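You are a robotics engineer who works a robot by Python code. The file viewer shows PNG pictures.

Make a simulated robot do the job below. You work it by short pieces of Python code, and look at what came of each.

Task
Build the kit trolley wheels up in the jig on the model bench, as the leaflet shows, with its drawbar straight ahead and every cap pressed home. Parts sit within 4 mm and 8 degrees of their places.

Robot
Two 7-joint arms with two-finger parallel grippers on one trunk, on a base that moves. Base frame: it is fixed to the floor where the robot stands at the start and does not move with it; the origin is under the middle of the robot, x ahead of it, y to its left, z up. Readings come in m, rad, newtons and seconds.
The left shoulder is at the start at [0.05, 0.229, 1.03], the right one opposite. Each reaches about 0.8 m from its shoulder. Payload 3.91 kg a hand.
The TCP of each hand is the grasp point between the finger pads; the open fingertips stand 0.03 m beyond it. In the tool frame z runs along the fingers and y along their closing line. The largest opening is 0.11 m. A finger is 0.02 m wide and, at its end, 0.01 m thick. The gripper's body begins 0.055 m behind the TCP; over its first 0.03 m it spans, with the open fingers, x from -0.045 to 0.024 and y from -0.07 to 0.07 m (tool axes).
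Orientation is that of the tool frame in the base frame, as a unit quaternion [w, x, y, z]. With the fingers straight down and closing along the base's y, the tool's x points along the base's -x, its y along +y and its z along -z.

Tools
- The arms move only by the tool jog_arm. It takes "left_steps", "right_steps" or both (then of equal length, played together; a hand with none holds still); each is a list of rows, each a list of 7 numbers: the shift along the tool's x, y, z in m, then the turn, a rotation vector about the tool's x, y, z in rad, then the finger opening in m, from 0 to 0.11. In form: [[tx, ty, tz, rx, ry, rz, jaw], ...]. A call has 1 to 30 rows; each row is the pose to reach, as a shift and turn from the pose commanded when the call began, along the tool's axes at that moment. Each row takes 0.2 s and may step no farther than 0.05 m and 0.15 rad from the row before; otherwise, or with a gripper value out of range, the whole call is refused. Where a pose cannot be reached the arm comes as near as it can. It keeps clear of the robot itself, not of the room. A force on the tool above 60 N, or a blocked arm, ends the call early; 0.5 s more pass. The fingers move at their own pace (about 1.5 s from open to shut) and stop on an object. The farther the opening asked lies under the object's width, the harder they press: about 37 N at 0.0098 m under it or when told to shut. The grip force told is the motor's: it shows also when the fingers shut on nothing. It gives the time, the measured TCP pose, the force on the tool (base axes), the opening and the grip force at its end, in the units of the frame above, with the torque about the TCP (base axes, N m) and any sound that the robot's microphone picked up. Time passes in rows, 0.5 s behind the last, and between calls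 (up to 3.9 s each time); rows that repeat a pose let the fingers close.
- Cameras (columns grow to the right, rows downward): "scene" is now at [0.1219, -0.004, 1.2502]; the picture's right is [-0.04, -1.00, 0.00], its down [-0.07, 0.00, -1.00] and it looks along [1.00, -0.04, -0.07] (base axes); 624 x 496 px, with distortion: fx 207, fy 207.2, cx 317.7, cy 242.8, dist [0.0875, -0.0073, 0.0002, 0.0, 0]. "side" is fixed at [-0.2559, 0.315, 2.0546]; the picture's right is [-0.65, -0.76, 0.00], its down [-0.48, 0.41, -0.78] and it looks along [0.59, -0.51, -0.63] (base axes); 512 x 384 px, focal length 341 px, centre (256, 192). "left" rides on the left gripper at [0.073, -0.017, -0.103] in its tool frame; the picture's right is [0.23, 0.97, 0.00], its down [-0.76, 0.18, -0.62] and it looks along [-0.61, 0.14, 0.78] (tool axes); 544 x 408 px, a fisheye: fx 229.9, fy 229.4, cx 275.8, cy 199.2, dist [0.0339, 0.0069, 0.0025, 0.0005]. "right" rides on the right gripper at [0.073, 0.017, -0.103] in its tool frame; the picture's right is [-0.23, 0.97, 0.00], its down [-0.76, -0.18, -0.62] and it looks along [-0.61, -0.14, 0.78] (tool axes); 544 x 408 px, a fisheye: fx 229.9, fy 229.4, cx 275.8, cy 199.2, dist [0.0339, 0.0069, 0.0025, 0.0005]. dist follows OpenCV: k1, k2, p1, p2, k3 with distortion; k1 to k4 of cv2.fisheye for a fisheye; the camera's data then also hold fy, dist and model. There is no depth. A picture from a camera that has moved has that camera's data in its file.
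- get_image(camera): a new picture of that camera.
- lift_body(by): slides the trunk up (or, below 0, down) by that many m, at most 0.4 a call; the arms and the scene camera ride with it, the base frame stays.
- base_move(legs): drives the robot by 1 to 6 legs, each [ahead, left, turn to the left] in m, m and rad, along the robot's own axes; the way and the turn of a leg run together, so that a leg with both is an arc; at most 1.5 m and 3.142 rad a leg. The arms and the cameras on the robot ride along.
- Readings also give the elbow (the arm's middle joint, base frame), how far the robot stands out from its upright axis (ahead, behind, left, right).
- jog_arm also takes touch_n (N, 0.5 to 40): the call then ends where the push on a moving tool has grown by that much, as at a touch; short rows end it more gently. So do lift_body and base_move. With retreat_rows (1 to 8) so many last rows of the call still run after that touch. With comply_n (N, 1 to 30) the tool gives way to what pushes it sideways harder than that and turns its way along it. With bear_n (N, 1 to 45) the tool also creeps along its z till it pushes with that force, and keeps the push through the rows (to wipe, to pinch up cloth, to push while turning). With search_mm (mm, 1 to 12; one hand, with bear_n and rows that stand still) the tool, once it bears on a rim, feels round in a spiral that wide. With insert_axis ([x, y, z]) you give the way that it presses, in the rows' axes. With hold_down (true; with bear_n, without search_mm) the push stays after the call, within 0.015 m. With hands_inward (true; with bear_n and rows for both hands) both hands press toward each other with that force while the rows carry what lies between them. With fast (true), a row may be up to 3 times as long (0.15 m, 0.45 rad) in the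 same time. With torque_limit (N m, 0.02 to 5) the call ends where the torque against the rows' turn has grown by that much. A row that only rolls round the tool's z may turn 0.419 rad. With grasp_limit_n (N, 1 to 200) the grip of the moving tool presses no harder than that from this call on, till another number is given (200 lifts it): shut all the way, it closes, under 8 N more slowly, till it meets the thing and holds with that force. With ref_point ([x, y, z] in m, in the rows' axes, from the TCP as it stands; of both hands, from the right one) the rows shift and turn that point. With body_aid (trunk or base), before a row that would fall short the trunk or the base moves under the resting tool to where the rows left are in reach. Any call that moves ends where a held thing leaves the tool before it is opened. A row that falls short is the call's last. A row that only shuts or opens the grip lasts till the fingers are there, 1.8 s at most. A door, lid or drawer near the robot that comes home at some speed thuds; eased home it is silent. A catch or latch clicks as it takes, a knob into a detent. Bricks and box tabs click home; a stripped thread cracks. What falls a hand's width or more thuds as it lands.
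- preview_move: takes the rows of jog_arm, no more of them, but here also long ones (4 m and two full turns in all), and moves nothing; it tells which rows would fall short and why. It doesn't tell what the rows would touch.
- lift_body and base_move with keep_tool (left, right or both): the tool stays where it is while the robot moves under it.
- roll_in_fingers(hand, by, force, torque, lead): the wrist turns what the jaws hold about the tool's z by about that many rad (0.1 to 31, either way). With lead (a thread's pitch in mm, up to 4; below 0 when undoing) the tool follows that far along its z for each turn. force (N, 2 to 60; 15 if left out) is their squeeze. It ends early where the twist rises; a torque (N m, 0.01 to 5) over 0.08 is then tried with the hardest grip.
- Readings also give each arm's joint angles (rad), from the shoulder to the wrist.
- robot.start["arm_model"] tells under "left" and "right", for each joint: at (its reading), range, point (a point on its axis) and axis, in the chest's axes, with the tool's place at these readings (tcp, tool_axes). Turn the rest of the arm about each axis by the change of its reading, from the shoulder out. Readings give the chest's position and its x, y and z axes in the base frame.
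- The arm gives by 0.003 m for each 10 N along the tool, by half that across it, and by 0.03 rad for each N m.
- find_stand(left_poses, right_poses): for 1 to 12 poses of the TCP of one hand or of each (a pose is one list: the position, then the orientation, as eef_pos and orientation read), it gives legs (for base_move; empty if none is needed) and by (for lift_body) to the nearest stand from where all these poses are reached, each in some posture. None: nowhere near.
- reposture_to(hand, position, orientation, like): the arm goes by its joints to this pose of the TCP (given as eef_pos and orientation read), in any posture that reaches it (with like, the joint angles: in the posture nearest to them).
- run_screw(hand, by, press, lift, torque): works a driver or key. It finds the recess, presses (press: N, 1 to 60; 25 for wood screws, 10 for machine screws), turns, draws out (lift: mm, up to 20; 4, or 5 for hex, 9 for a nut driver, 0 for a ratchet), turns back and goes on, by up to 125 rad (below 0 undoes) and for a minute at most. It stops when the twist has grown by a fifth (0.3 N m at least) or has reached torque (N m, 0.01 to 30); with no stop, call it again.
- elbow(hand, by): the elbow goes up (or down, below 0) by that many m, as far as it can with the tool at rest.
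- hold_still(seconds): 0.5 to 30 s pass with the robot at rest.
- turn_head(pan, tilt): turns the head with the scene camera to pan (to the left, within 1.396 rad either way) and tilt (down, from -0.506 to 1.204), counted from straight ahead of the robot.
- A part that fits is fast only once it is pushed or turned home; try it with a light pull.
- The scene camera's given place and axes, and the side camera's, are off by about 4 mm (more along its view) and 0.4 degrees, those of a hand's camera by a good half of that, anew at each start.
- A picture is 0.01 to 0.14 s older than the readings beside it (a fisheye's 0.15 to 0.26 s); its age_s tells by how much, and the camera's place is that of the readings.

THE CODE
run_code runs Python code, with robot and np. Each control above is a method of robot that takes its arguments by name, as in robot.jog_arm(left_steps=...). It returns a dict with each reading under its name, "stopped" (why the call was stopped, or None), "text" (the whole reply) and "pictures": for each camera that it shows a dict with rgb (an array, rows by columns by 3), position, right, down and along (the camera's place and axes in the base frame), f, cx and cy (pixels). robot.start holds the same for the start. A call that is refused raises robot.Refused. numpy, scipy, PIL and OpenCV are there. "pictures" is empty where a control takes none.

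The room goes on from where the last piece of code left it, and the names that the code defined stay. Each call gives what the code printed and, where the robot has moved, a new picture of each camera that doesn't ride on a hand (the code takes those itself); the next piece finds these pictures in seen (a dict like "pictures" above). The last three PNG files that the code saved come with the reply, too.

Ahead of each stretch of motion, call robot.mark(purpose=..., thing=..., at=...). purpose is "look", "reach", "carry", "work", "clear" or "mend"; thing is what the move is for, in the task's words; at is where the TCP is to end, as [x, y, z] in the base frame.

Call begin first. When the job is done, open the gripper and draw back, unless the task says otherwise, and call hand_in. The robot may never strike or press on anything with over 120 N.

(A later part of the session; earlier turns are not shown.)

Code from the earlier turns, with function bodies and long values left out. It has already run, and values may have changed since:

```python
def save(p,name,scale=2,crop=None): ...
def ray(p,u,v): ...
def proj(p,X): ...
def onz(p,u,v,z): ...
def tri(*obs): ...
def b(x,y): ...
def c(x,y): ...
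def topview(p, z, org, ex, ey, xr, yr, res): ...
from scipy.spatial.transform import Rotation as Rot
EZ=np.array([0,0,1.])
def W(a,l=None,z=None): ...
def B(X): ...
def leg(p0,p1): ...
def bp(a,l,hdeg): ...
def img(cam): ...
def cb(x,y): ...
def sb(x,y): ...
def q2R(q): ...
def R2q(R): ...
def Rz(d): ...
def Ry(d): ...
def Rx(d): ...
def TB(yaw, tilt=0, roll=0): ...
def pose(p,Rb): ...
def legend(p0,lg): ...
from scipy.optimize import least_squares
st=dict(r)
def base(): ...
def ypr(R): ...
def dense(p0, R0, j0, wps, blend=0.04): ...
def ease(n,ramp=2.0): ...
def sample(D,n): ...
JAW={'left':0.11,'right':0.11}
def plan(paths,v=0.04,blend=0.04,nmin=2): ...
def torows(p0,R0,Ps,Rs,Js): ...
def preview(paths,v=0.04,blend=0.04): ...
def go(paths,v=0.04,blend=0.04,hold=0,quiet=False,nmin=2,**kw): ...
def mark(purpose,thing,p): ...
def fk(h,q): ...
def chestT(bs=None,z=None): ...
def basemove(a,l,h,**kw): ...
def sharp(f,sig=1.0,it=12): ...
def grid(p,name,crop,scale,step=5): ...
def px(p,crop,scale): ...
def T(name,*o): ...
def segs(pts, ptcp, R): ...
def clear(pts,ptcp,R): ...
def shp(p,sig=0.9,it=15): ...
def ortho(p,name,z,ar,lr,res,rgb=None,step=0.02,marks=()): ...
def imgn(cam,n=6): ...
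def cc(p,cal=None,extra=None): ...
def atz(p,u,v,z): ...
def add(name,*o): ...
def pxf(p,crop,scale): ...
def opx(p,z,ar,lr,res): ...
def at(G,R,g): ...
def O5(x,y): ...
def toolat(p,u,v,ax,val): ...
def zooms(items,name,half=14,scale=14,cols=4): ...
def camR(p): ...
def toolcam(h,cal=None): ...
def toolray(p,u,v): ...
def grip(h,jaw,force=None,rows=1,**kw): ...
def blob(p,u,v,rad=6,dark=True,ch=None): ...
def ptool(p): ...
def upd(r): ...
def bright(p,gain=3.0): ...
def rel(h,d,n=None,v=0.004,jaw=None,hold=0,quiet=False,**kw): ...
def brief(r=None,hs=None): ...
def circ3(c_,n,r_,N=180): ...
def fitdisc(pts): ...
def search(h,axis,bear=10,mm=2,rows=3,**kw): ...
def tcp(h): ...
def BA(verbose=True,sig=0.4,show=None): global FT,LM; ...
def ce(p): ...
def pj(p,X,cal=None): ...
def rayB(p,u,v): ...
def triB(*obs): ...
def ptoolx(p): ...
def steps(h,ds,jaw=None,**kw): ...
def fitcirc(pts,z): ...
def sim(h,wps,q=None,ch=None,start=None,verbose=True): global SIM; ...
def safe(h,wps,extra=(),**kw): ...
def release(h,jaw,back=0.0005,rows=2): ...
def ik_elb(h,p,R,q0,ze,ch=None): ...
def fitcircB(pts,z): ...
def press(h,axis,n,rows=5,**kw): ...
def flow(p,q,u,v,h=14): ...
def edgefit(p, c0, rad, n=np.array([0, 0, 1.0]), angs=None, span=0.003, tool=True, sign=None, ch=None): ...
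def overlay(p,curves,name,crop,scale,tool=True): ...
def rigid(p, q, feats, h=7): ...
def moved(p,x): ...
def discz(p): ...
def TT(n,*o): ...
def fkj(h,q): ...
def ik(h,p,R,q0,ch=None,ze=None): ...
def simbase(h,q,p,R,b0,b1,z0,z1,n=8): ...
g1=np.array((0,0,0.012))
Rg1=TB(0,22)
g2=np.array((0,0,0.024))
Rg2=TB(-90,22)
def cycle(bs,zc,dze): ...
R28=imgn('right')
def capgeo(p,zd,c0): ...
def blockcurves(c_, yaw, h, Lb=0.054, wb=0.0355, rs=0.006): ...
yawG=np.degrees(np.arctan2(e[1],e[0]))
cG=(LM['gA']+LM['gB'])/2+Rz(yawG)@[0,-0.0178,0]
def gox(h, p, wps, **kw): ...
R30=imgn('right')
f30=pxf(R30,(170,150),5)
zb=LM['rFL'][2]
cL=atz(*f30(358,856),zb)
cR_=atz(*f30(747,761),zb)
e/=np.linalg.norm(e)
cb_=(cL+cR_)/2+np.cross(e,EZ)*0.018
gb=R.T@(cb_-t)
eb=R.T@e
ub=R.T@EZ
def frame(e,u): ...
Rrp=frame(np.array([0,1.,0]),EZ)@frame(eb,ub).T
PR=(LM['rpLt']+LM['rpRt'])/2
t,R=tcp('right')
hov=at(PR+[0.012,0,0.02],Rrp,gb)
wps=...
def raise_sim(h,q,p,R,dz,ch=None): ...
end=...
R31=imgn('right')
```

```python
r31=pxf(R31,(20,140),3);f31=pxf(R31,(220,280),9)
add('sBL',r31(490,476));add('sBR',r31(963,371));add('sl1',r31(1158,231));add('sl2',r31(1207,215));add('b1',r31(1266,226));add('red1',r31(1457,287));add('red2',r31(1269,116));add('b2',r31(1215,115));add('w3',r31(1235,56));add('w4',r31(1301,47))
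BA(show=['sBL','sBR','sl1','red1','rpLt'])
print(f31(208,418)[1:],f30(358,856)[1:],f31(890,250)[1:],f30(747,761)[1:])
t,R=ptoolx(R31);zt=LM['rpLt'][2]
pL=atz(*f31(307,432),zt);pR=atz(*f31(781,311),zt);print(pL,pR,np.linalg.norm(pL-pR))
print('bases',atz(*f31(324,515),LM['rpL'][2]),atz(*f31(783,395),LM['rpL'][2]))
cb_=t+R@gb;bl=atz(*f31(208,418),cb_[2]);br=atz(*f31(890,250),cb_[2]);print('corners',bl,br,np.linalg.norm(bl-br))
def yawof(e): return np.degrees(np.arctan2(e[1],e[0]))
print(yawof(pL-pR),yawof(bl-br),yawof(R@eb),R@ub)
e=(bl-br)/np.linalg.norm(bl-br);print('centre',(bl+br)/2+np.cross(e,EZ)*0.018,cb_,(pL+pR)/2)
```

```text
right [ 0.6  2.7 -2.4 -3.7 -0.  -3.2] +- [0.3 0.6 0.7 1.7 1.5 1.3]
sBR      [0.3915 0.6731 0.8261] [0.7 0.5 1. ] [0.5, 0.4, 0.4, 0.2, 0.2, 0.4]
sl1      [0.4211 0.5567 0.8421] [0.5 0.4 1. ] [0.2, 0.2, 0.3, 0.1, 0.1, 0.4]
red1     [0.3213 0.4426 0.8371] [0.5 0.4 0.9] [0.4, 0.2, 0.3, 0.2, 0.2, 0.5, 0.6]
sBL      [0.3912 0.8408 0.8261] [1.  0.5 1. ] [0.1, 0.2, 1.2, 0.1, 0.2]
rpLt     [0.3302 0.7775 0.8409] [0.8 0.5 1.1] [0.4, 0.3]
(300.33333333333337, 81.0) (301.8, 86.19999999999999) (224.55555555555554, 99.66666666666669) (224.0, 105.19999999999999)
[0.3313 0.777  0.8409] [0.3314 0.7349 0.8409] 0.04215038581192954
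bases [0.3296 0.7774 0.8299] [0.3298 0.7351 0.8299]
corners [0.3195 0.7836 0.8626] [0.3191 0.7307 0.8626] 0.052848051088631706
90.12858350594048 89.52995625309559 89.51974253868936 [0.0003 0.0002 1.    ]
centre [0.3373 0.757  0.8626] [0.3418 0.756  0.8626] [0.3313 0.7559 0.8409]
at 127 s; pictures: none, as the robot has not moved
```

```python
def gain(im,g): return (255*np.clip(im/255.*g,0,1)**0.8).astype(np.uint8)
R31b=imgn('right',12)
a_=gain(R30['sh'][::-1,::-1][205:335,210:330],1.8);b_=gain(R31b['sh'][::-1,::-1][205:335,210:330],2.2)
save(np.hstack([a_,b_]),'a.png',6)
```

```text
at 127 s; pictures: a.png
```

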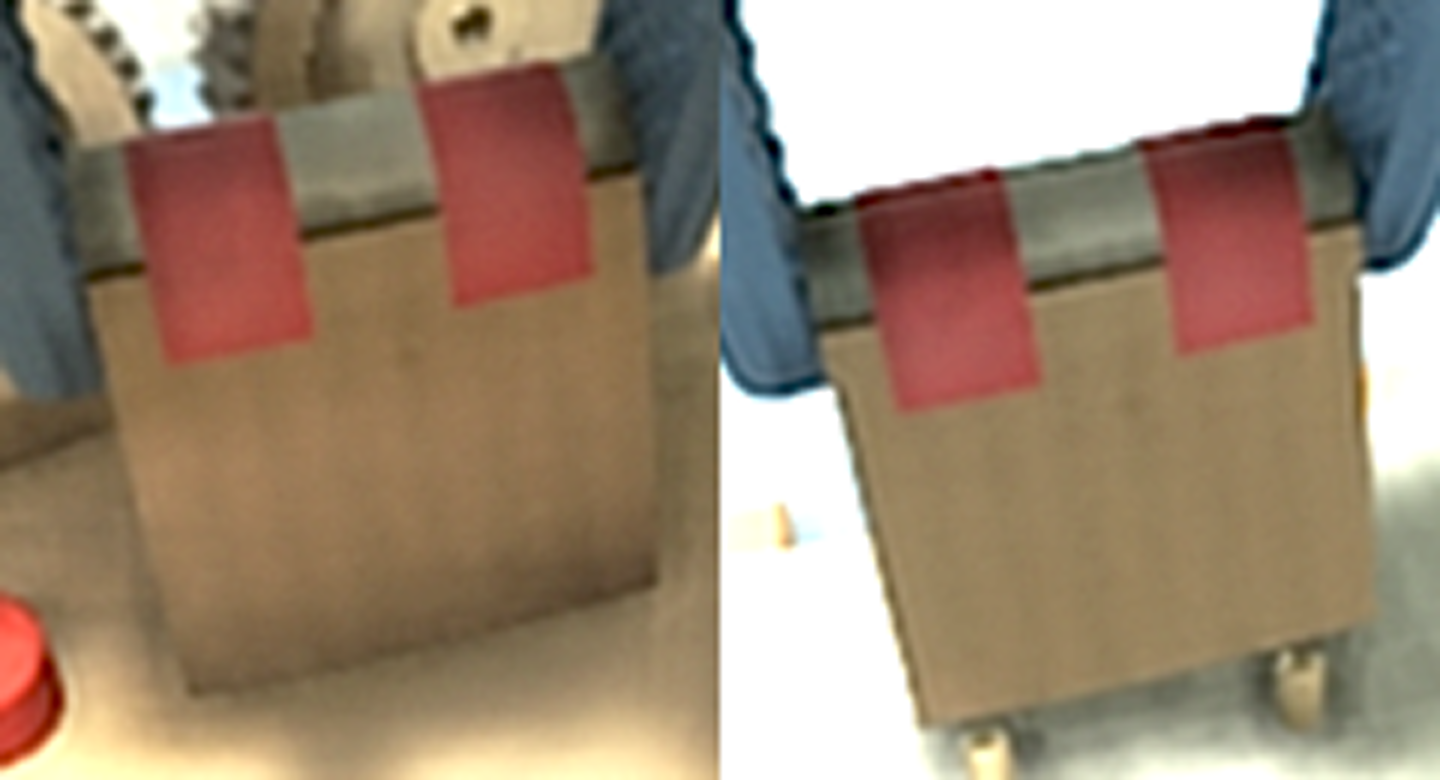

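```python
fa=pxf(R30,(210,205),6);fb=pxf(R31,(210,205),6)
pa=[(190,695),(658,582),(167,366),(313,338),(455,308),(594,273),(88,282),(640,173),(302,243),(438,213)]
pb=[(918,727),(1377,612),(898,414),(1041,383),(1178,357),(1313,322),(821,336),(1360,224),(1031,294),(1164,266)]
t0_,R0_=ptoolx(R30);e0=R0_@eb;n0=np.cross(e0,EZ);c0=t0_+R0_@gb
o_=c0-n0*0.018;top=c0-n0*0.0068+EZ*0.049;nn=np.cross(e0,top-o_);nn/=np.linalg.norm(nn)
Fb=np.stack([n0,e0,EZ],1);M=[]
for xy in pa:
    o,d=rayB(*fa(*xy));X=o+d*((o_-o)@nn)/(d@nn);M.append(Fb.T@(X-c0))
M=np.array(M);print(M.round(4))
uvb=np.array([fb(x-720,y)[1:] for x,y in pb]);F0=R0_.T@Fb;tc=toolcam('right')
def f(x): return np.r_[((proj(tc,gb+x[:3]+M@(Rot.from_rotvec(x[3:]).as_matrix()@F0).T)-uvb)/0.25).ravel(),x[3]/0.005,x[5]/0.005]
s=least_squares(f,np.zeros(6),x_scale=0.001);print(s.x,np.sqrt(np.diag(np.linalg.inv(s.jac.T@s.jac))),s.fun.round(1))
t,R=ptoolx(R31);print('shift in bench',R@s.x[:3])
```

```text
[[-0.0179  0.0276  0.0004]
 [-0.018  -0.0279  0.0001]
 [-0.0085  0.0217  0.0414]
 [-0.0086  0.0069  0.0412]
 [-0.0086 -0.0078  0.0412]
 [-0.0085 -0.0229  0.0415]
 [-0.0062  0.0275  0.0517]
 [-0.0063 -0.0288  0.0511]
 [-0.0062  0.0064  0.0514]
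 [-0.0062 -0.0074  0.0516]]
[ 0.0025 -0.      0.0057 -0.0013 -0.0093 -0.0026] [0.0002 0.0001 0.0003 0.0033 0.0053 0.0027] [-1.2  0.8  1.2 -1.2 -0.1  0.   0.3 -2.  -0.6  0.8 -1.1  1.   0.1  1.  -0.2 -0.   0.7 -0.9  0.8  0.6 -0.3 -0.5]
shift in bench [ 0.0001  0.     -0.0062]
at 127 s; pictures: none, as the robot has not moved
```

```python
gb=gb+s.x[:3]
def relto(h,t,R,g_,way,**kw):
    # way: list of (point in bench frame, R) for tool-frame point g_, relative to believed pose t,R
    rows=torows(t,R,[at(p,Rw,g_) for p,Rw in way],[Rw for p,Rw in way],[JAW[h]]*len(way))
    r=upd(robot.jog_arm(**{h+'_steps':rows},**kw));brief(r);return r
c_=t+R@gb;tg=np.array([0.3308,0.7560,0]);Rn=Rz(0.6)@R;print(c_)
way=[(np.r_[c_[:2]+(tg-c_)[:2]*f_,z],Rn) for f_,z in((0.3,0.855),(0.7,0.852),(1,0.848),(1,0.8445),(1,0.842),(1,0.84),(1,0.837),(1,0.834),(1,0.831),(1,0.829),(1,0.827))]
r=relto('right',t,R,gb,way,touch_n=5,grasp_limit_n=37)
t,R=tcp('right');print('bottom',t+R@gb)
R32=imgn('right');save(R32['sh'][::-1,::-1],'a.png',4,(150,190,400,370))
```

```text
[0.3419 0.7561 0.8564]
t 130.1 ['heard: snap', "stopped in row 11 (right hand): the force on the tool changed by as much as was asked; the commanded pose now lies on the row's line, as far along as the tool got"]
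  right [0.3256 0.7562 0.9037] z [ 0.423  0.004 -0.906] y [0.003 1.    0.006] w 0.0557 g 36.4 F [-1.7  1.8  1.4] elb [0.2  0.5  1.23]
bottom [0.3306 0.7565 0.8334]
at 130 s; pictures: scene, side, a.png
```

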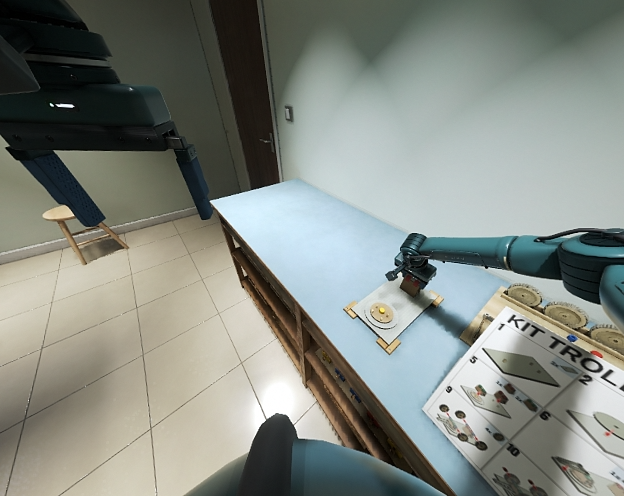

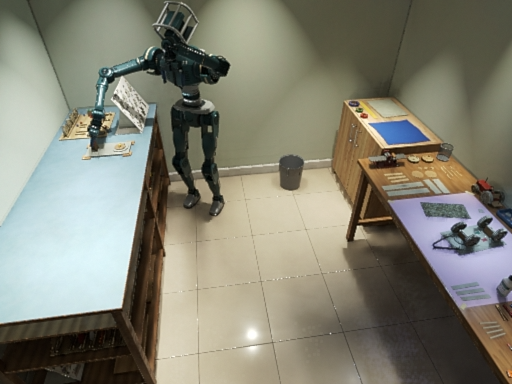

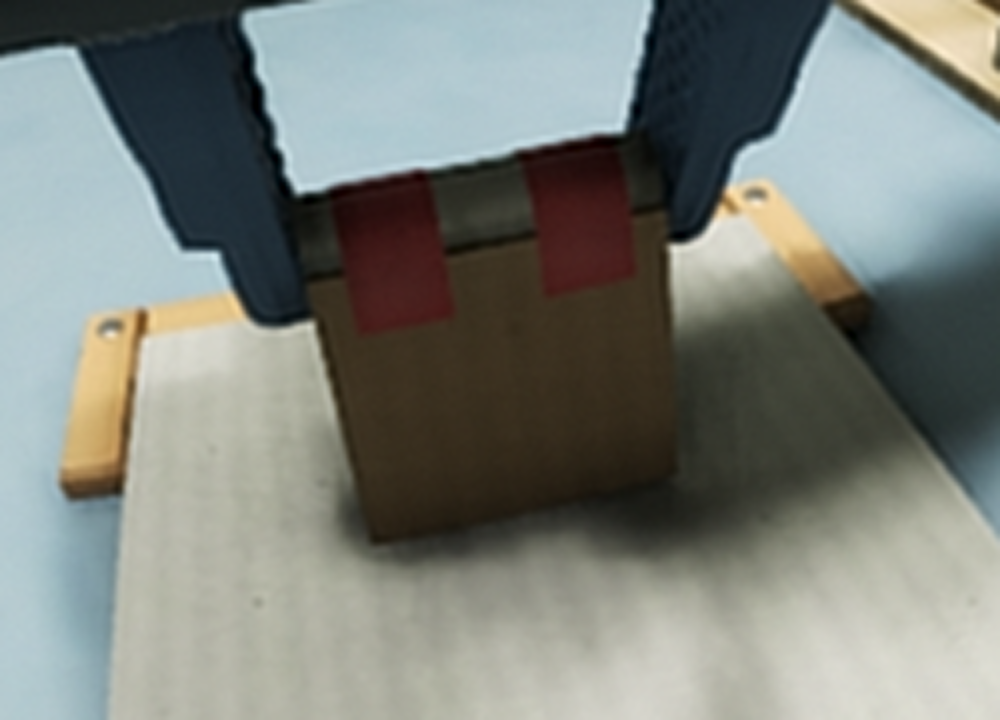

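```python
mark('work','red bearing block: press it home',t-[0,0,0.002])
r=steps('right',[[0,0,-z] for z in (0.002,0.004,0.006,0.008,0.010,0.012)],touch_n=12)
t,R=tcp('right');print('bottom',t+R@gb)
R33=imgn('right');f32=pxf(R32,(150,190),4)
for n,uv in dict(tape=f32(452,315)[1:],screwL=f32(110,327)[1:],screwR=f32(755,193)[1:],speck=f32(257,602)[1:]).items(): print(n,flow(R32,R33,*uv,h=7))
add('sBL',f32(110,327));add('sBR',f32(755,193));BA(show=[])
t,R=ptoolx(R32);print(t+R@gb)
```

```text
t 131.6 ["stopped in row 5 (right hand): the force on the tool changed by as much as was asked; the commanded pose now lies on the row's line, as far along as the tool got"]
  right [0.3268 0.7561 0.9035] z [ 0.425  0.002 -0.905] y [0.004 1.    0.004] w 0.0557 g 36.3 F [-0.8  3.2  2.8] elb [0.2  0.5  1.23]
bottom [0.332  0.7563 0.8332]
tape (array([-0.01, -0.03]), 0.997)
screwL (array([ 0.08, -0.6 ]), 0.991)
screwR (array([ 0.03, -0.3 ]), 0.99)
speck (array([0.03, 0.04]), 0.992)
right [ 0.6  2.8 -2.5 -3.3 -0.  -3. ] +- [0.3 0.6 0.7 1.7 1.5 1.3]
[0.3298 0.7565 0.8314]
at 132 s; pictures: scene, side
```

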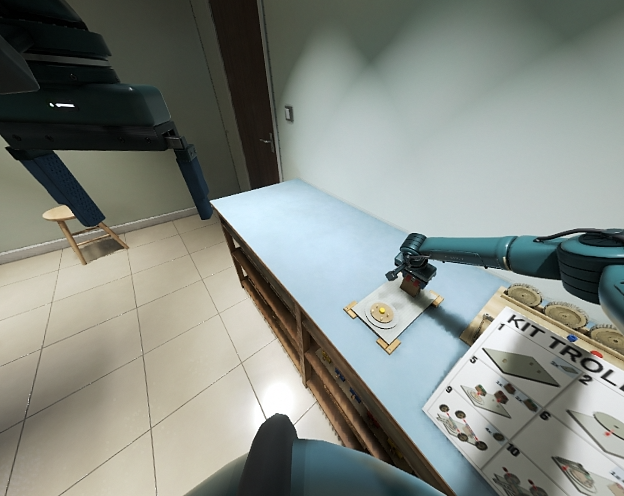

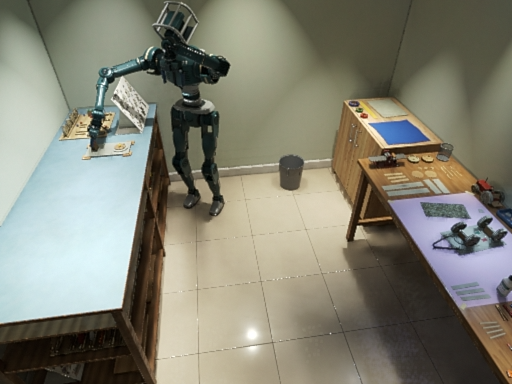

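```python
t,R=tcp('right')
for phi in (10,20,30):
    Rg1=TB(-90+yawG,phi);Rg2=TB(0,phi);print(phi)
    w3=[(t+[-0.01,0,0.06],R),((0.39,0.56,1.03),TB(-45,22)),(at(cG+[-0.01,0.03,0.10],Rg1,g1),Rg1),(at(cG,Rg1,g1),Rg1)]
    q=sim('right',w3)
    w4=[(at(cG+[-0.01,0.02,0.11],Rg1,g1),Rg1),((0.37,0.56,1.04),TB(-40,22)),(at([0.19,0.756,0.96],Rg2,g1),Rg2),(at([0.17,0.756,0.886],Rg2,g1),Rg2)]
    q=sim('right',w4,q=q,start=w3[-1])
```

```text
10
right err 0.0000 {'leaf': 0.052, 'wall': 0.127, 'back': 0.148, 'bench': 0.104} margin 0.19 q [ 1.09  1.33 -2.36  0.49 -0.58  0.99 -1.6 ] elb [0.2  0.31 1.22]
right err 0.0000 {'leaf': 0.048, 'wall': 0.117, 'back': 0.149, 'bench': 0.111} margin 0.15 q [ 1.46  0.75 -2.02  1.55 -1.84  1.11 -1.17] elb [0.2  0.5  1.24]
20
right err 0.0000 {'leaf': 0.052, 'wall': 0.141, 'back': 0.148, 'bench': 0.101} margin 0.28 q [ 1.12  1.31 -2.28  0.55 -0.94  1.   -1.37] elb [0.2  0.32 1.22]
right err 0.0000 {'leaf': 0.044, 'wall': 0.13, 'back': 0.149, 'bench': 0.108} margin 0.25 q [ 1.47  0.71 -2.06  1.61 -2.03  1.19 -0.98] elb [0.19 0.52 1.23]
30
right err 0.0000 {'leaf': 0.052, 'wall': 0.159, 'back': 0.148, 'bench': 0.084} margin 0.33 q [ 1.08  1.25 -2.22  0.53 -1.17  1.06 -1.2 ] elb [0.2  0.34 1.21]
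right err 0.0000 {'leaf': 0.04, 'wall': 0.147, 'back': 0.149, 'bench': 0.091} margin 0.30 q [ 1.46  0.64 -2.11  1.64 -2.18  1.3  -0.82] elb [0.18 0.54 1.23]
at 132 s; pictures: none, as the robot has not moved
```

```python
Rg1=TB(-90+yawG,20);g1=np.array([0,0,0.010])
mark('clear','red bearing block',t+[-0.01,0,0.06]);release('right',0.072,rows=3)
t,R=tcp('right')
mark('reach','green bearing block',at(cG,Rg1,g1))
safe('right',[(t+[-0.01,0,0.06],R,0.072),((0.39,0.56,1.03),TB(-45,22),0.074),(at(cG+[-0.01,0.03,0.10],Rg1,g1),Rg1,0.074),(at(cG+[0,0.012,0.04],Rg1,g1),Rg1,0.074)],[(at(cG,Rg1,g1),Rg1)],blend=0.06)
R34=imgn('right');save(R34['sh'][::-1,::-1],'a.png',3,(20,140,524,408))
```

```text
t 132.6 
  right [0.324  0.7544 0.9026] z [ 0.424  0.002 -0.905] y [0.004 1.    0.004] w 0.0717 g 0.2 F [-0.1 -0.4 -0.3] elb [0.2  0.5  1.23]
right err 0.0000 {'leaf': 0.051, 'wall': 0.141, 'back': 0.148, 'bench': 0.099} margin 0.28 q [ 1.11  1.31 -2.27  0.54 -0.93  1.   -1.37] elb [0.2  0.32 1.22]
t 136.9 
  right [0.4601 0.2503 0.9222] z [ 0.    -0.341 -0.94 ] y [ 1.     0.005 -0.002] w 0.0735 g 0.0 F [-0.2  0.2  0.6] elb [0.2  0.29 1.24]
at 137 s; pictures: scene, side, a.png
```

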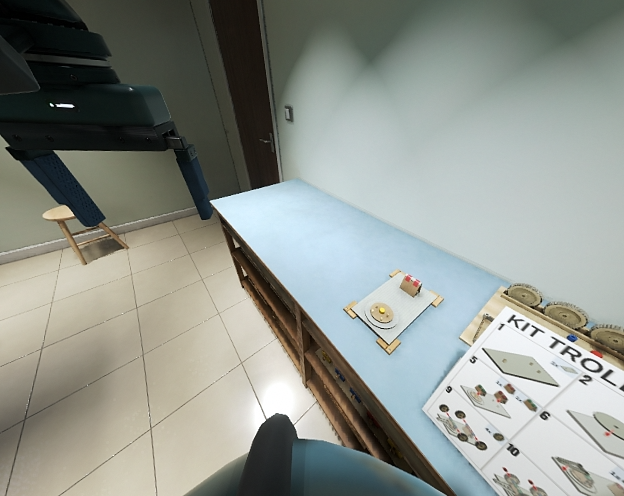

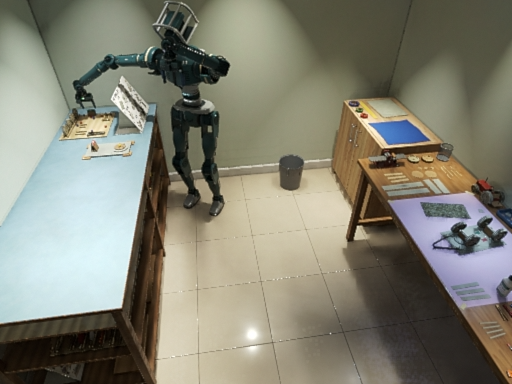

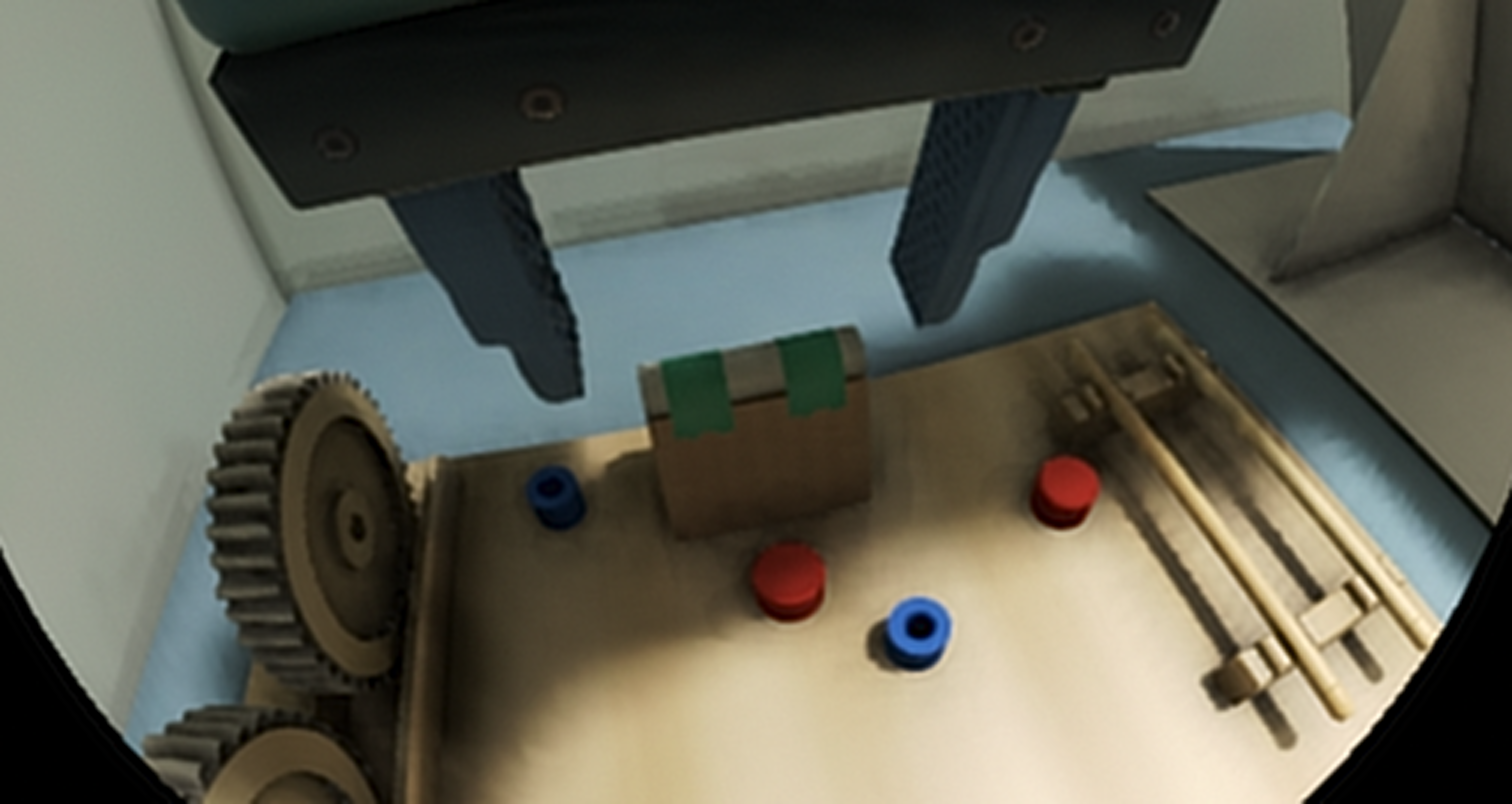

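```python
r34=pxf(R34,(20,140),3)
add('b4',r34(551,487));add('red3',r34(789,569));add('b3',r34(920,626));add('red4',r34(1069,478));add('w4',r34(357,527));add('gA',r34(677,538));add('gB',r34(871,499))
BA(show=['gA','gB','red3','red4','b3','b4','w4'])
e=LM['gA']-LM['gB'];yawG=yawof(e);cG=(LM['gA']+LM['gB'])/2+Rz(yawG)@[0,-0.018,0];cG[2]=0.872;print(cG,yawG)
Rg1=TB(-90+yawG,20)
r=gox('right',R34,[(at(cG+[0,0.005,0.018],Rg1,g1),Rg1,0.072),(at(cG,Rg1,g1),Rg1,0.072)],v=0.015,blend=0.02)
grip('right',0,37)
R35=imgn('right');save(gain(R35['sh'][::-1,::-1],1.6),'b.png',5,(170,150,400,340))
```

```text
right [ 0.6  2.6 -2.4 -3.6 -0.1 -2.9] +- [0.3 0.5 0.7 1.6 1.4 1.2]
w4       [0.5601 0.2579 0.8663] [0.8 0.8 1. ] [0.4, 0.2, 0.2, 0.2, 0.2, 0.4, 0.3]
red3     [0.4602 0.2718 0.8379] [0.5 0.6 0.9] [0.1, 0.2, 0.5, 0.4, 0.1, 0.6]
b3       [0.4347 0.296  0.8383] [0.5 0.6 0.9] [0.0, 0.3, 0.4, 0.4, 0.1, 0.1]
red4     [0.3799 0.2709 0.8378] [0.5 0.7 0.9] [0.3, 1.7, 0.8]
b4       [0.518  0.2316 0.8381] [0.7 0.8 0.9] [0.6, 0.4, 0.4, 0.2]
gA       [0.4854 0.25   0.8289] [0.6 0.7 1. ] [0.1, 1.4, 1.1, 1.4, 0.3, 0.5]
gB       [0.4305 0.2508 0.8283] [0.5 0.7 1. ] [0.3, 0.2, 0.5, 0.6, 0.8]
[0.4577 0.2324 0.872 ] -0.7561874722274349
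t 138.2 
  right [0.4578 0.2354 0.8816] z [-0.004 -0.342 -0.94 ] y [ 1.    -0.006 -0.002] w 0.0717 g 0.0 F [0.2 0.1 0.7] elb [0.2  0.31 1.21]
t 139.3 
  right [0.4579 0.2356 0.8816] z [-0.005 -0.34  -0.94 ] y [ 1.    -0.006 -0.003] w 0.0558 g 36.7 F [ 0.9 -0.1  0.1] elb [0.2  0.31 1.21]
at 139 s; pictures: scene, side, b.png
```

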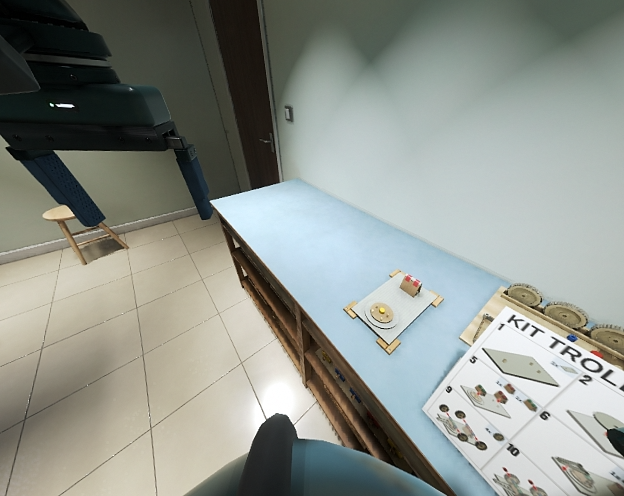

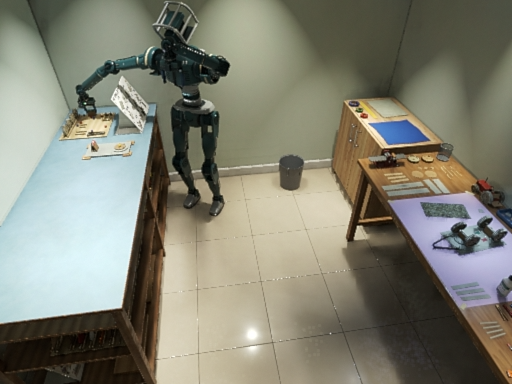

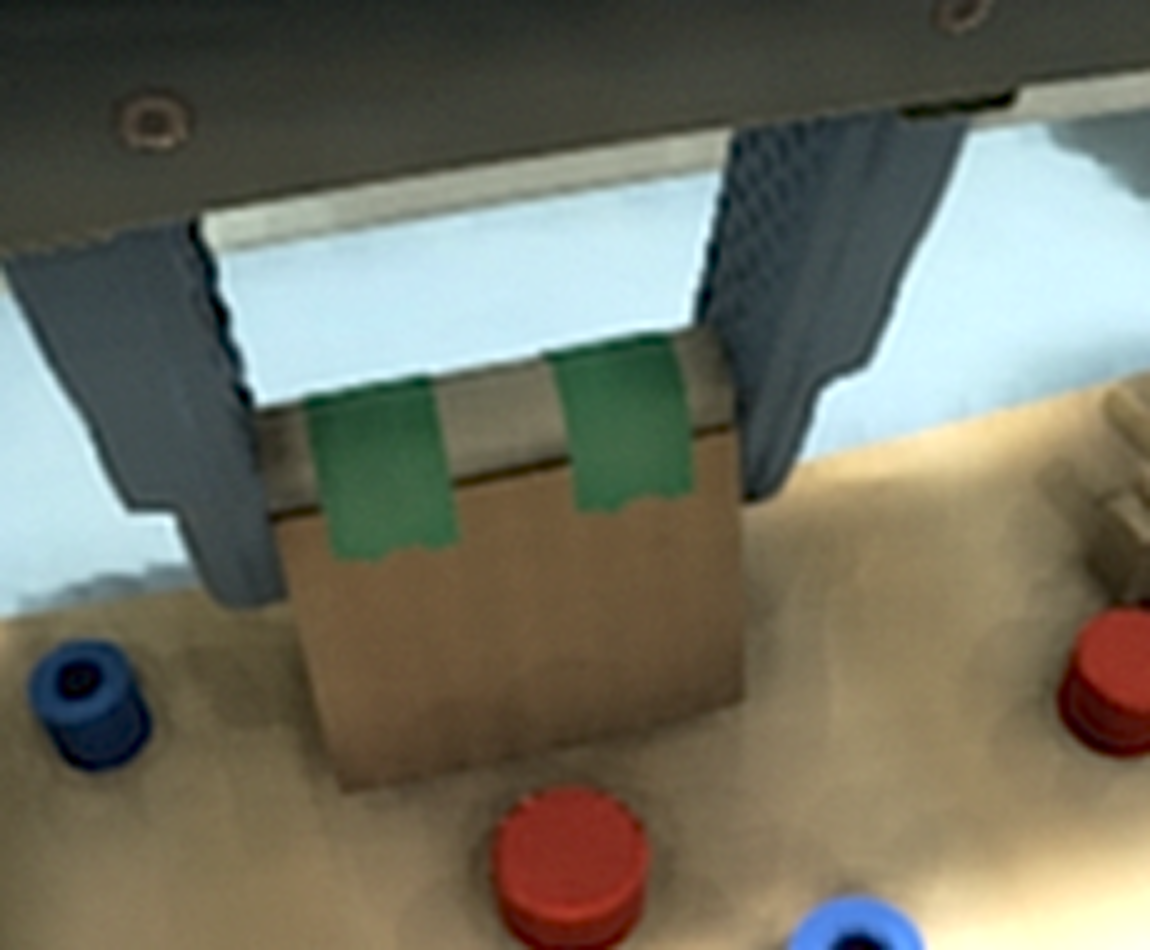

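```python
f35=pxf(R35,(170,150),5);f28=pxf(R28,(200,200),6)
add('b4',f35(80,680));add('red3',f35(571,853));BA(show=[])
t,R=ptoolx(R35);zb=LM['gA'][2]
cL=atz(*f35(343,792),zb);cR_=atz(*f35(745,699),zb);e=cL-cR_;print(cL,cR_,np.linalg.norm(e),yawof(e),yawof(R[:,1]))
e/=np.linalg.norm(e);cb_=(cL+cR_)/2+np.cross(e,EZ)*0.018
gb=R.T@(cb_-t);eb=R.T@e;ub=R.T@EZ;print(gb,eb,ub)
pl_=atz(*f28(408,540),0.854);pr_=atz(*f28(391,217),0.854);print(pl_,pr_,yawof(pl_-pr_))
yb=yawof(pl_-pr_)
Rrp=frame(Rz(yb)@[1,0,0],EZ)@frame(eb,ub).T
PF=np.array([0.1693,0.7555,0.854])
t,R=tcp('right');hov=at(PF+[0.014,0,0.02],Rrp,gb)
wps=[(t+[0,0.002,0.03],R,0),(t+[-0.015,0.03,0.11],R,0),((0.37,0.56,1.04),TB(-40,20),0),(hov+[0.03,-0.02,0.06],Rrp,0),(hov,Rrp,0)]
mark('carry','green bearing block onto the turntable pegs',at(PF-[0,0,0.011],Rrp,gb))
safe('right',wps,[(at(PF-[0,0,0.011],Rrp,gb),Rrp)],blend=0.06)
R36=imgn('right',8);save(R36['sh'][::-1,::-1],'a.png',3,(20,140,524,408));save(gain(R36['sh'][::-1,::-1],1.5),'b.png',8,(205,205,350,365))
```

```text
right [ 0.7  2.6 -2.3 -3.7 -0.2 -3.1] +- [0.3 0.5 0.6 1.6 1.4 1.2]
[0.485  0.2507 0.8289] [0.4299 0.2508 0.8289] 0.05512991986179964 -0.07964570733199217 -0.2574896123456421
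[ 0.0154 -0.0002  0.0496] [ 0.0018  1.     -0.0042] [-0.3412 -0.0033 -0.94  ]
[0.1696 0.777  0.854 ] [0.1696 0.7342 0.854 ] 89.98687136519719
right err 0.0000 {'leaf': 0.045, 'wall': 0.132, 'back': 0.147, 'bench': 0.108} margin 0.47 q [ 1.34  0.74 -1.88  1.6  -2.1   1.28 -1.03] elb [0.19 0.5  1.21]
t 143.7 
  right [0.1818 0.7568 0.923 ] z [ 0.336 -0.007 -0.942] y [ 0.006  1.    -0.005] w 0.0558 g 36.9 F [-0.1 -1.5 -0.5] elb [0.2  0.49 1.23]
at 144 s; pictures: scene, side, a.png, b.png
```

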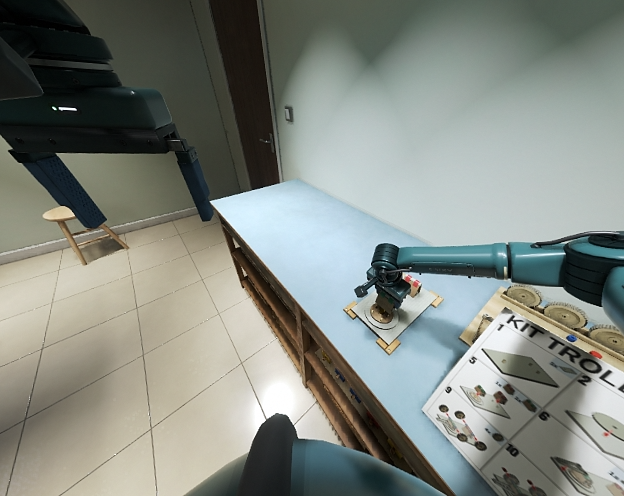

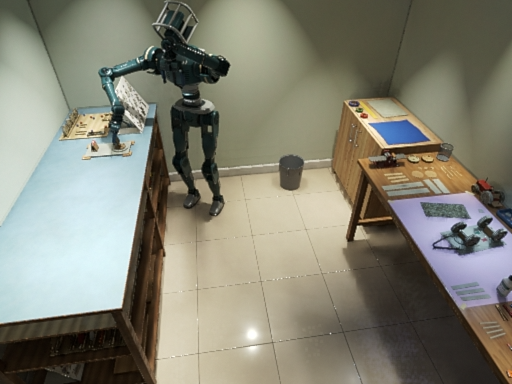

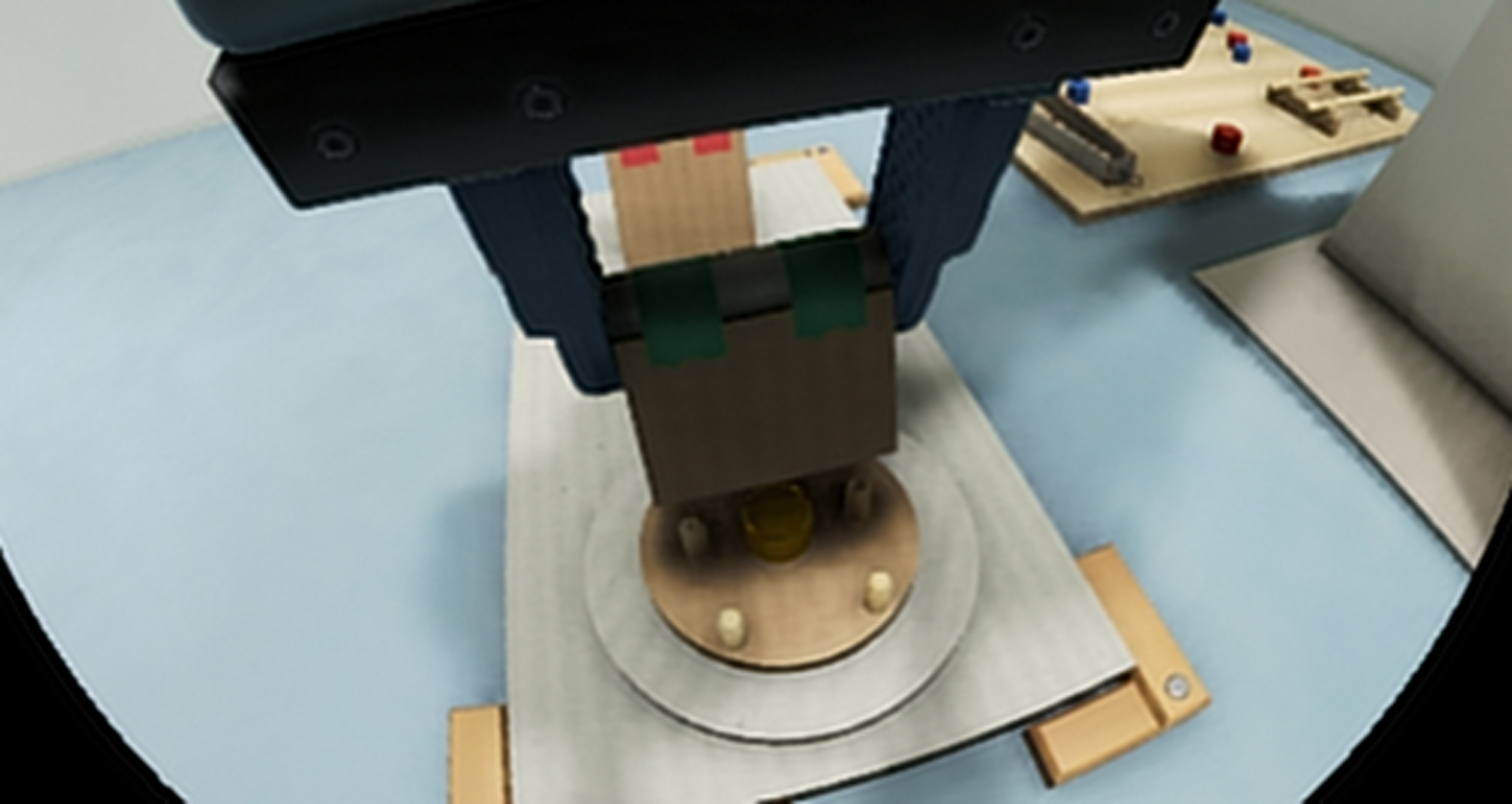

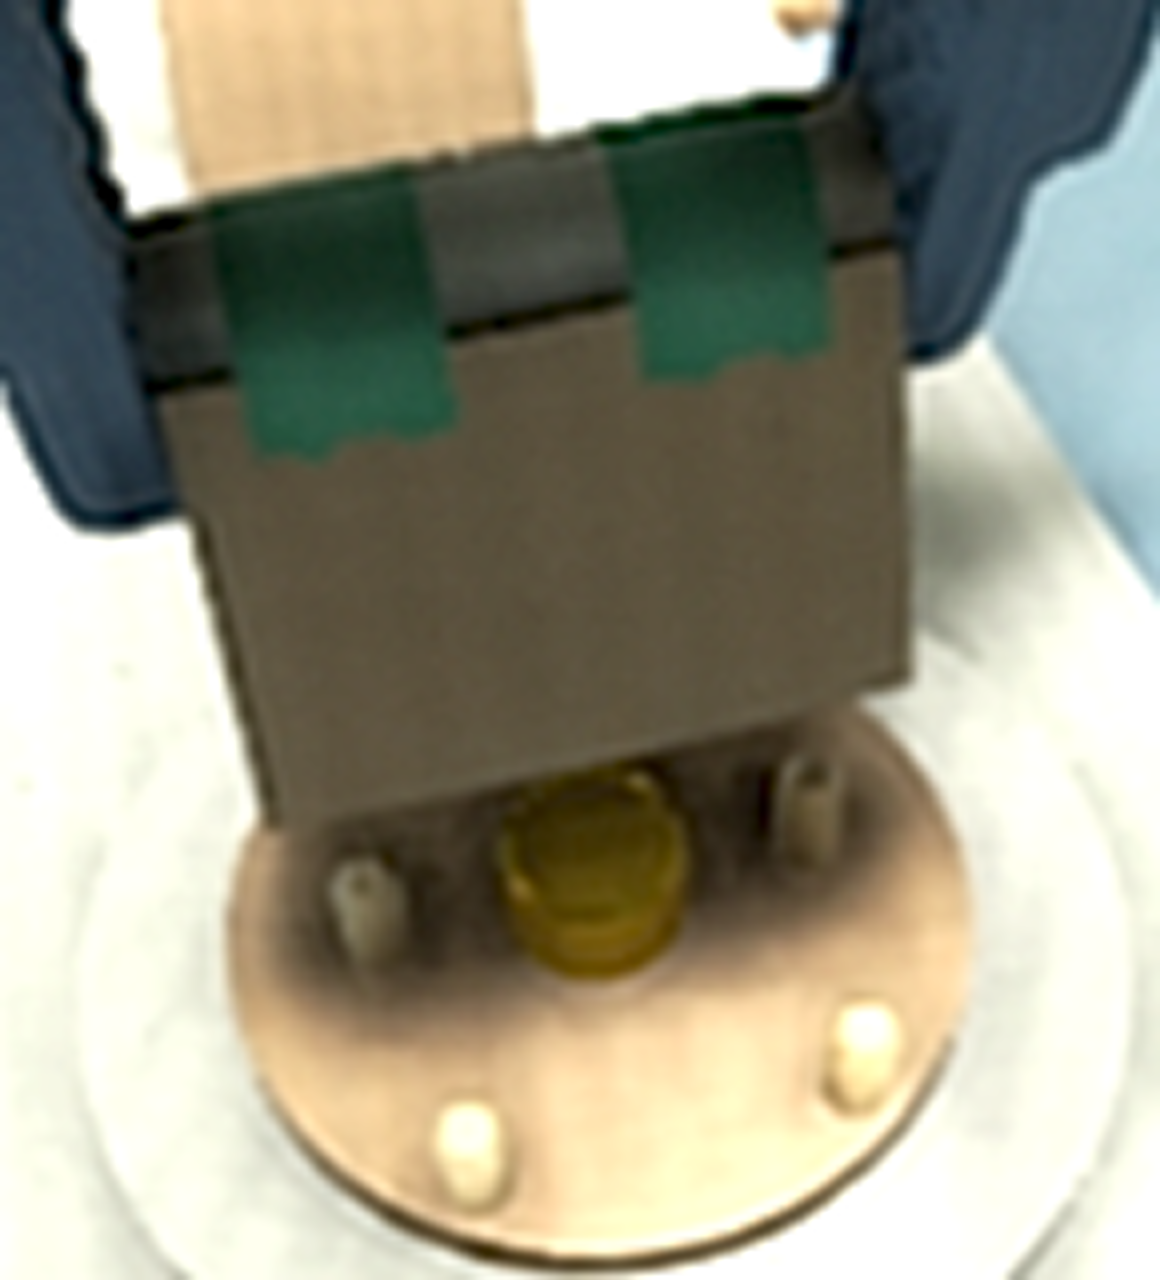

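```python
r36=pxf(R36,(20,140),3);f36=pxf(R36,(205,205),8)
add('sFR',r36(1178,686));add('sBR',r36(823,151));add('red1',r36(1228,130));add('b1',r36(1079,83))
BA(show=['pg2','wood','pFR'])
t,R=ptoolx(R36)
pts=edgefit(R36,np.array([0.169,0.756,0.842]),0.0356,angs=list(range(-70,71,10)),sign=-1,ch=(1,0,-1),tool=False,span=0.004)
for z in (0.840,0.842,0.844): print(z,fitcircB(pts,z))
zt=LM['pFR'][2]+0.012+(LM['pg2'][2]-LM['wood'][2]);print('peg top z',zt)
pL=atz(*f36(360,881),zt);pR=atz(*f36(812,772),zt);print(pL,pR,np.linalg.norm(pL-pR),yawof(pL-pR),yawof(R@eb),R@ub,t+R@gb)
```

```text
right [ 0.6  2.5 -2.2 -4.  -0.1 -3.1] +- [0.3 0.5 0.6 1.6 1.4 1.2]
pFR      [0.1072 0.6825 0.8297] [0.4 0.5 0.9] [0.4, 1.1, 0.7, 0.4, 0.4, 0.3, 0.9, 0.6]
wood     [0.4379 0.3623 0.833 ] [0.4 0.5 0.9] [0.2, 0.6, 0.1, 0.2, 0.4, 0.5]
pg2      [0.4591 0.3602 0.8448] [0.4 0.5 0.9] [0.2, 0.2, 0.5, 0.2]
0.84 (array([0.1702, 0.7564]), np.float64(0.07170031203279972))
0.842 (array([0.169 , 0.7566]), np.float64(0.07079696024932962))
0.844 (array([0.1679, 0.7569]), np.float64(0.06989360846584977))
peg top z 0.8535324184654753
[0.1707 0.7776 0.8535] [0.1711 0.735  0.8535] 0.04264249235124972 90.4937647352509 89.8753111409727 [0.0042 0.0027 1.    ] [0.1841 0.7561 0.8713]
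at 144 s; pictures: none, as the robot has not moved
```

```python
c_=t+R@gb;tg=np.array([0.1706,0.7564,0]);Rn=Rz(0.6)@R
way=[(np.r_[c_[:2]+(tg-c_)[:2]*f_,z],Rn) for f_,z in((0.25,0.869),(0.65,0.865),(1,0.861),(1,0.8575),(1,0.855),(1,0.853),(1,0.85),(1,0.847),(1,0.844),(1,0.842),(1,0.840),(1,0.838))]
r=relto('right',t,R,gb,way,touch_n=6)
t,R=tcp('right');print('bottom',t+R@gb)
R37=imgn('right');save(gain(R37['sh'][::-1,::-1],1.3),'a.png',4,(150,190,400,370))
```

```text
t 146.8 ['heard: snap', "stopped in row 12 (right hand): the force on the tool changed by as much as was asked; the commanded pose now lies on the row's line, as far along as the tool got"]
  right [0.1678 0.7565 0.8974] z [ 0.337 -0.003 -0.941] y [-0.001  1.    -0.004] w 0.0558 g 36.8 F [-0.7  0.5  0.9] elb [0.19 0.51 1.22]
bottom [0.1701 0.7561 0.8455]
at 147 s; pictures: scene, side, a.png
```

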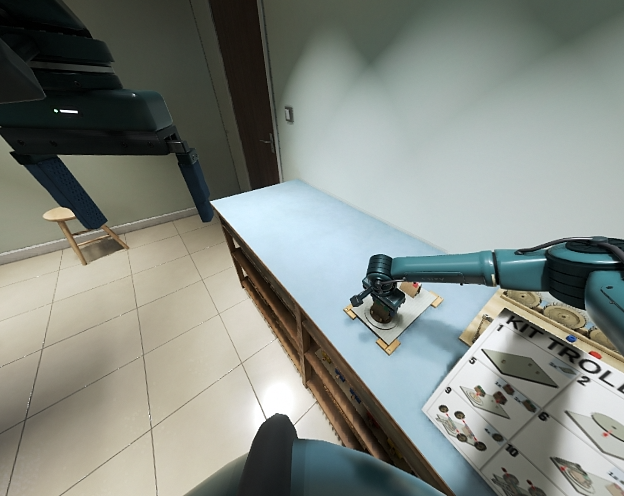

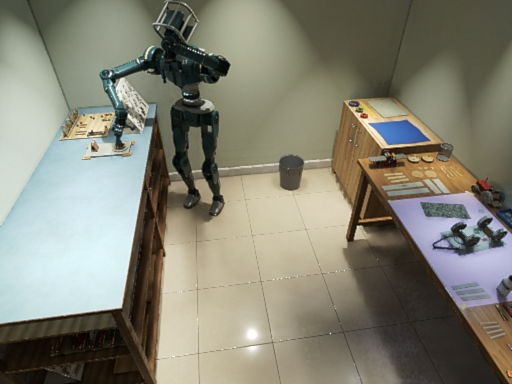

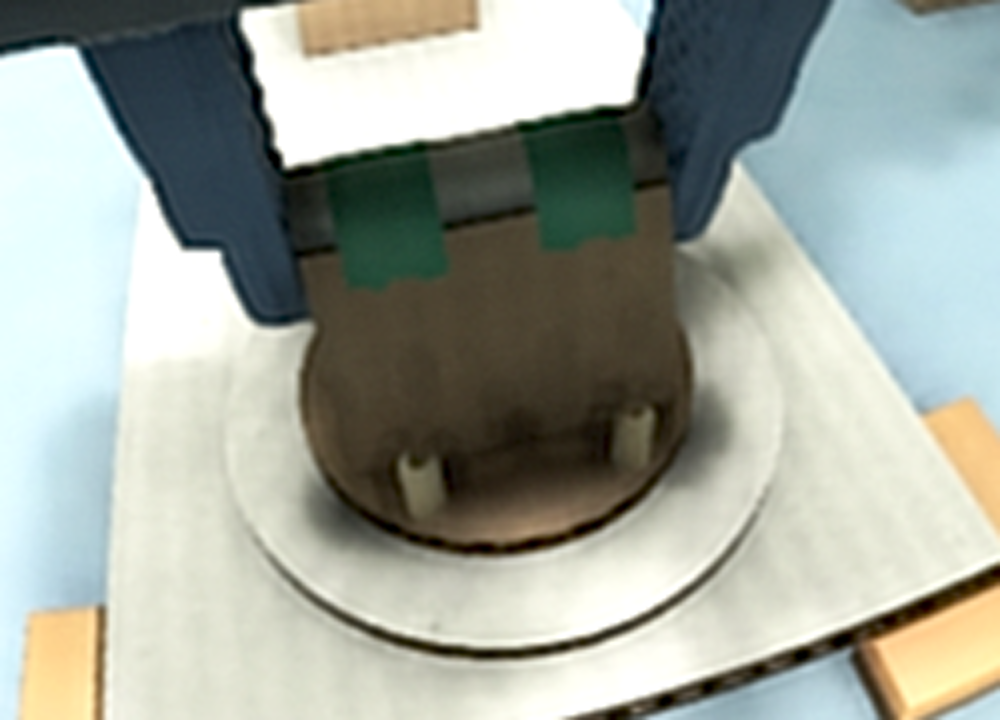

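```python
f37=pxf(R37,(150,190),4)
dL=atz(*r36(731,617),zt);dR=atz(*r36(880,582),zt);print(dL,dR)
Rd=TB(0,10);gdb=np.array([-0.004,0,0.0215]);DBc=(LM['sl1']+LM['sl2'])/2;print(DBc)
t,R=tcp('right')
wps=[(t+[-0.005,0,0.06],R,0.072),((0.33,0.63,0.99),TB(0,14),0.06),(at(DBc+[-0.005,0.005,0.07],Rd,gdb),Rd,0.054),(at(DBc+[0,0.001,0.028],Rd,gdb),Rd,0.054)]
sim('right',wps+[(at(DBc,Rd,gdb),Rd)])
if SIM['ok']:
    mark('clear','green bearing block',wps[0][0]);release('right',0.072,rows=3)
    mark('reach','drawbar',at(DBc,Rd,gdb));go({'right':wps},blend=0.06)
    R38=imgn('right');save(R38['sh'][::-1,::-1],'a.png',3,(20,140,524,408))
```

```text
[0.1446 0.7731 0.8535] [0.1438 0.7394 0.8535]
[0.4211 0.5398 0.8423]
right err 0.0000 {'leaf': 0.041, 'wall': 0.228, 'back': 0.241, 'bench': 0.083} margin 0.64 q [ 1.24  1.19 -1.93  1.07 -1.52  0.83 -2.15] elb [0.21 0.36 1.22]
t 147.8 
  right [0.1679 0.7565 0.8974] z [ 0.337 -0.003 -0.941] y [-0.001  1.    -0.004] w 0.0717 g 0.0 F [ 0.2  0.7 -0.2] elb [0.19 0.51 1.22]
t 150.8 
  right [0.415  0.541  0.8916] z [ 0.175 -0.    -0.985] y [-0.008  1.    -0.002] w 0.0546 g 0.0 F [-0.2 -0.2  0.1] elb [0.21 0.35 1.23]
at 151 s; pictures: scene, side, a.png
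```

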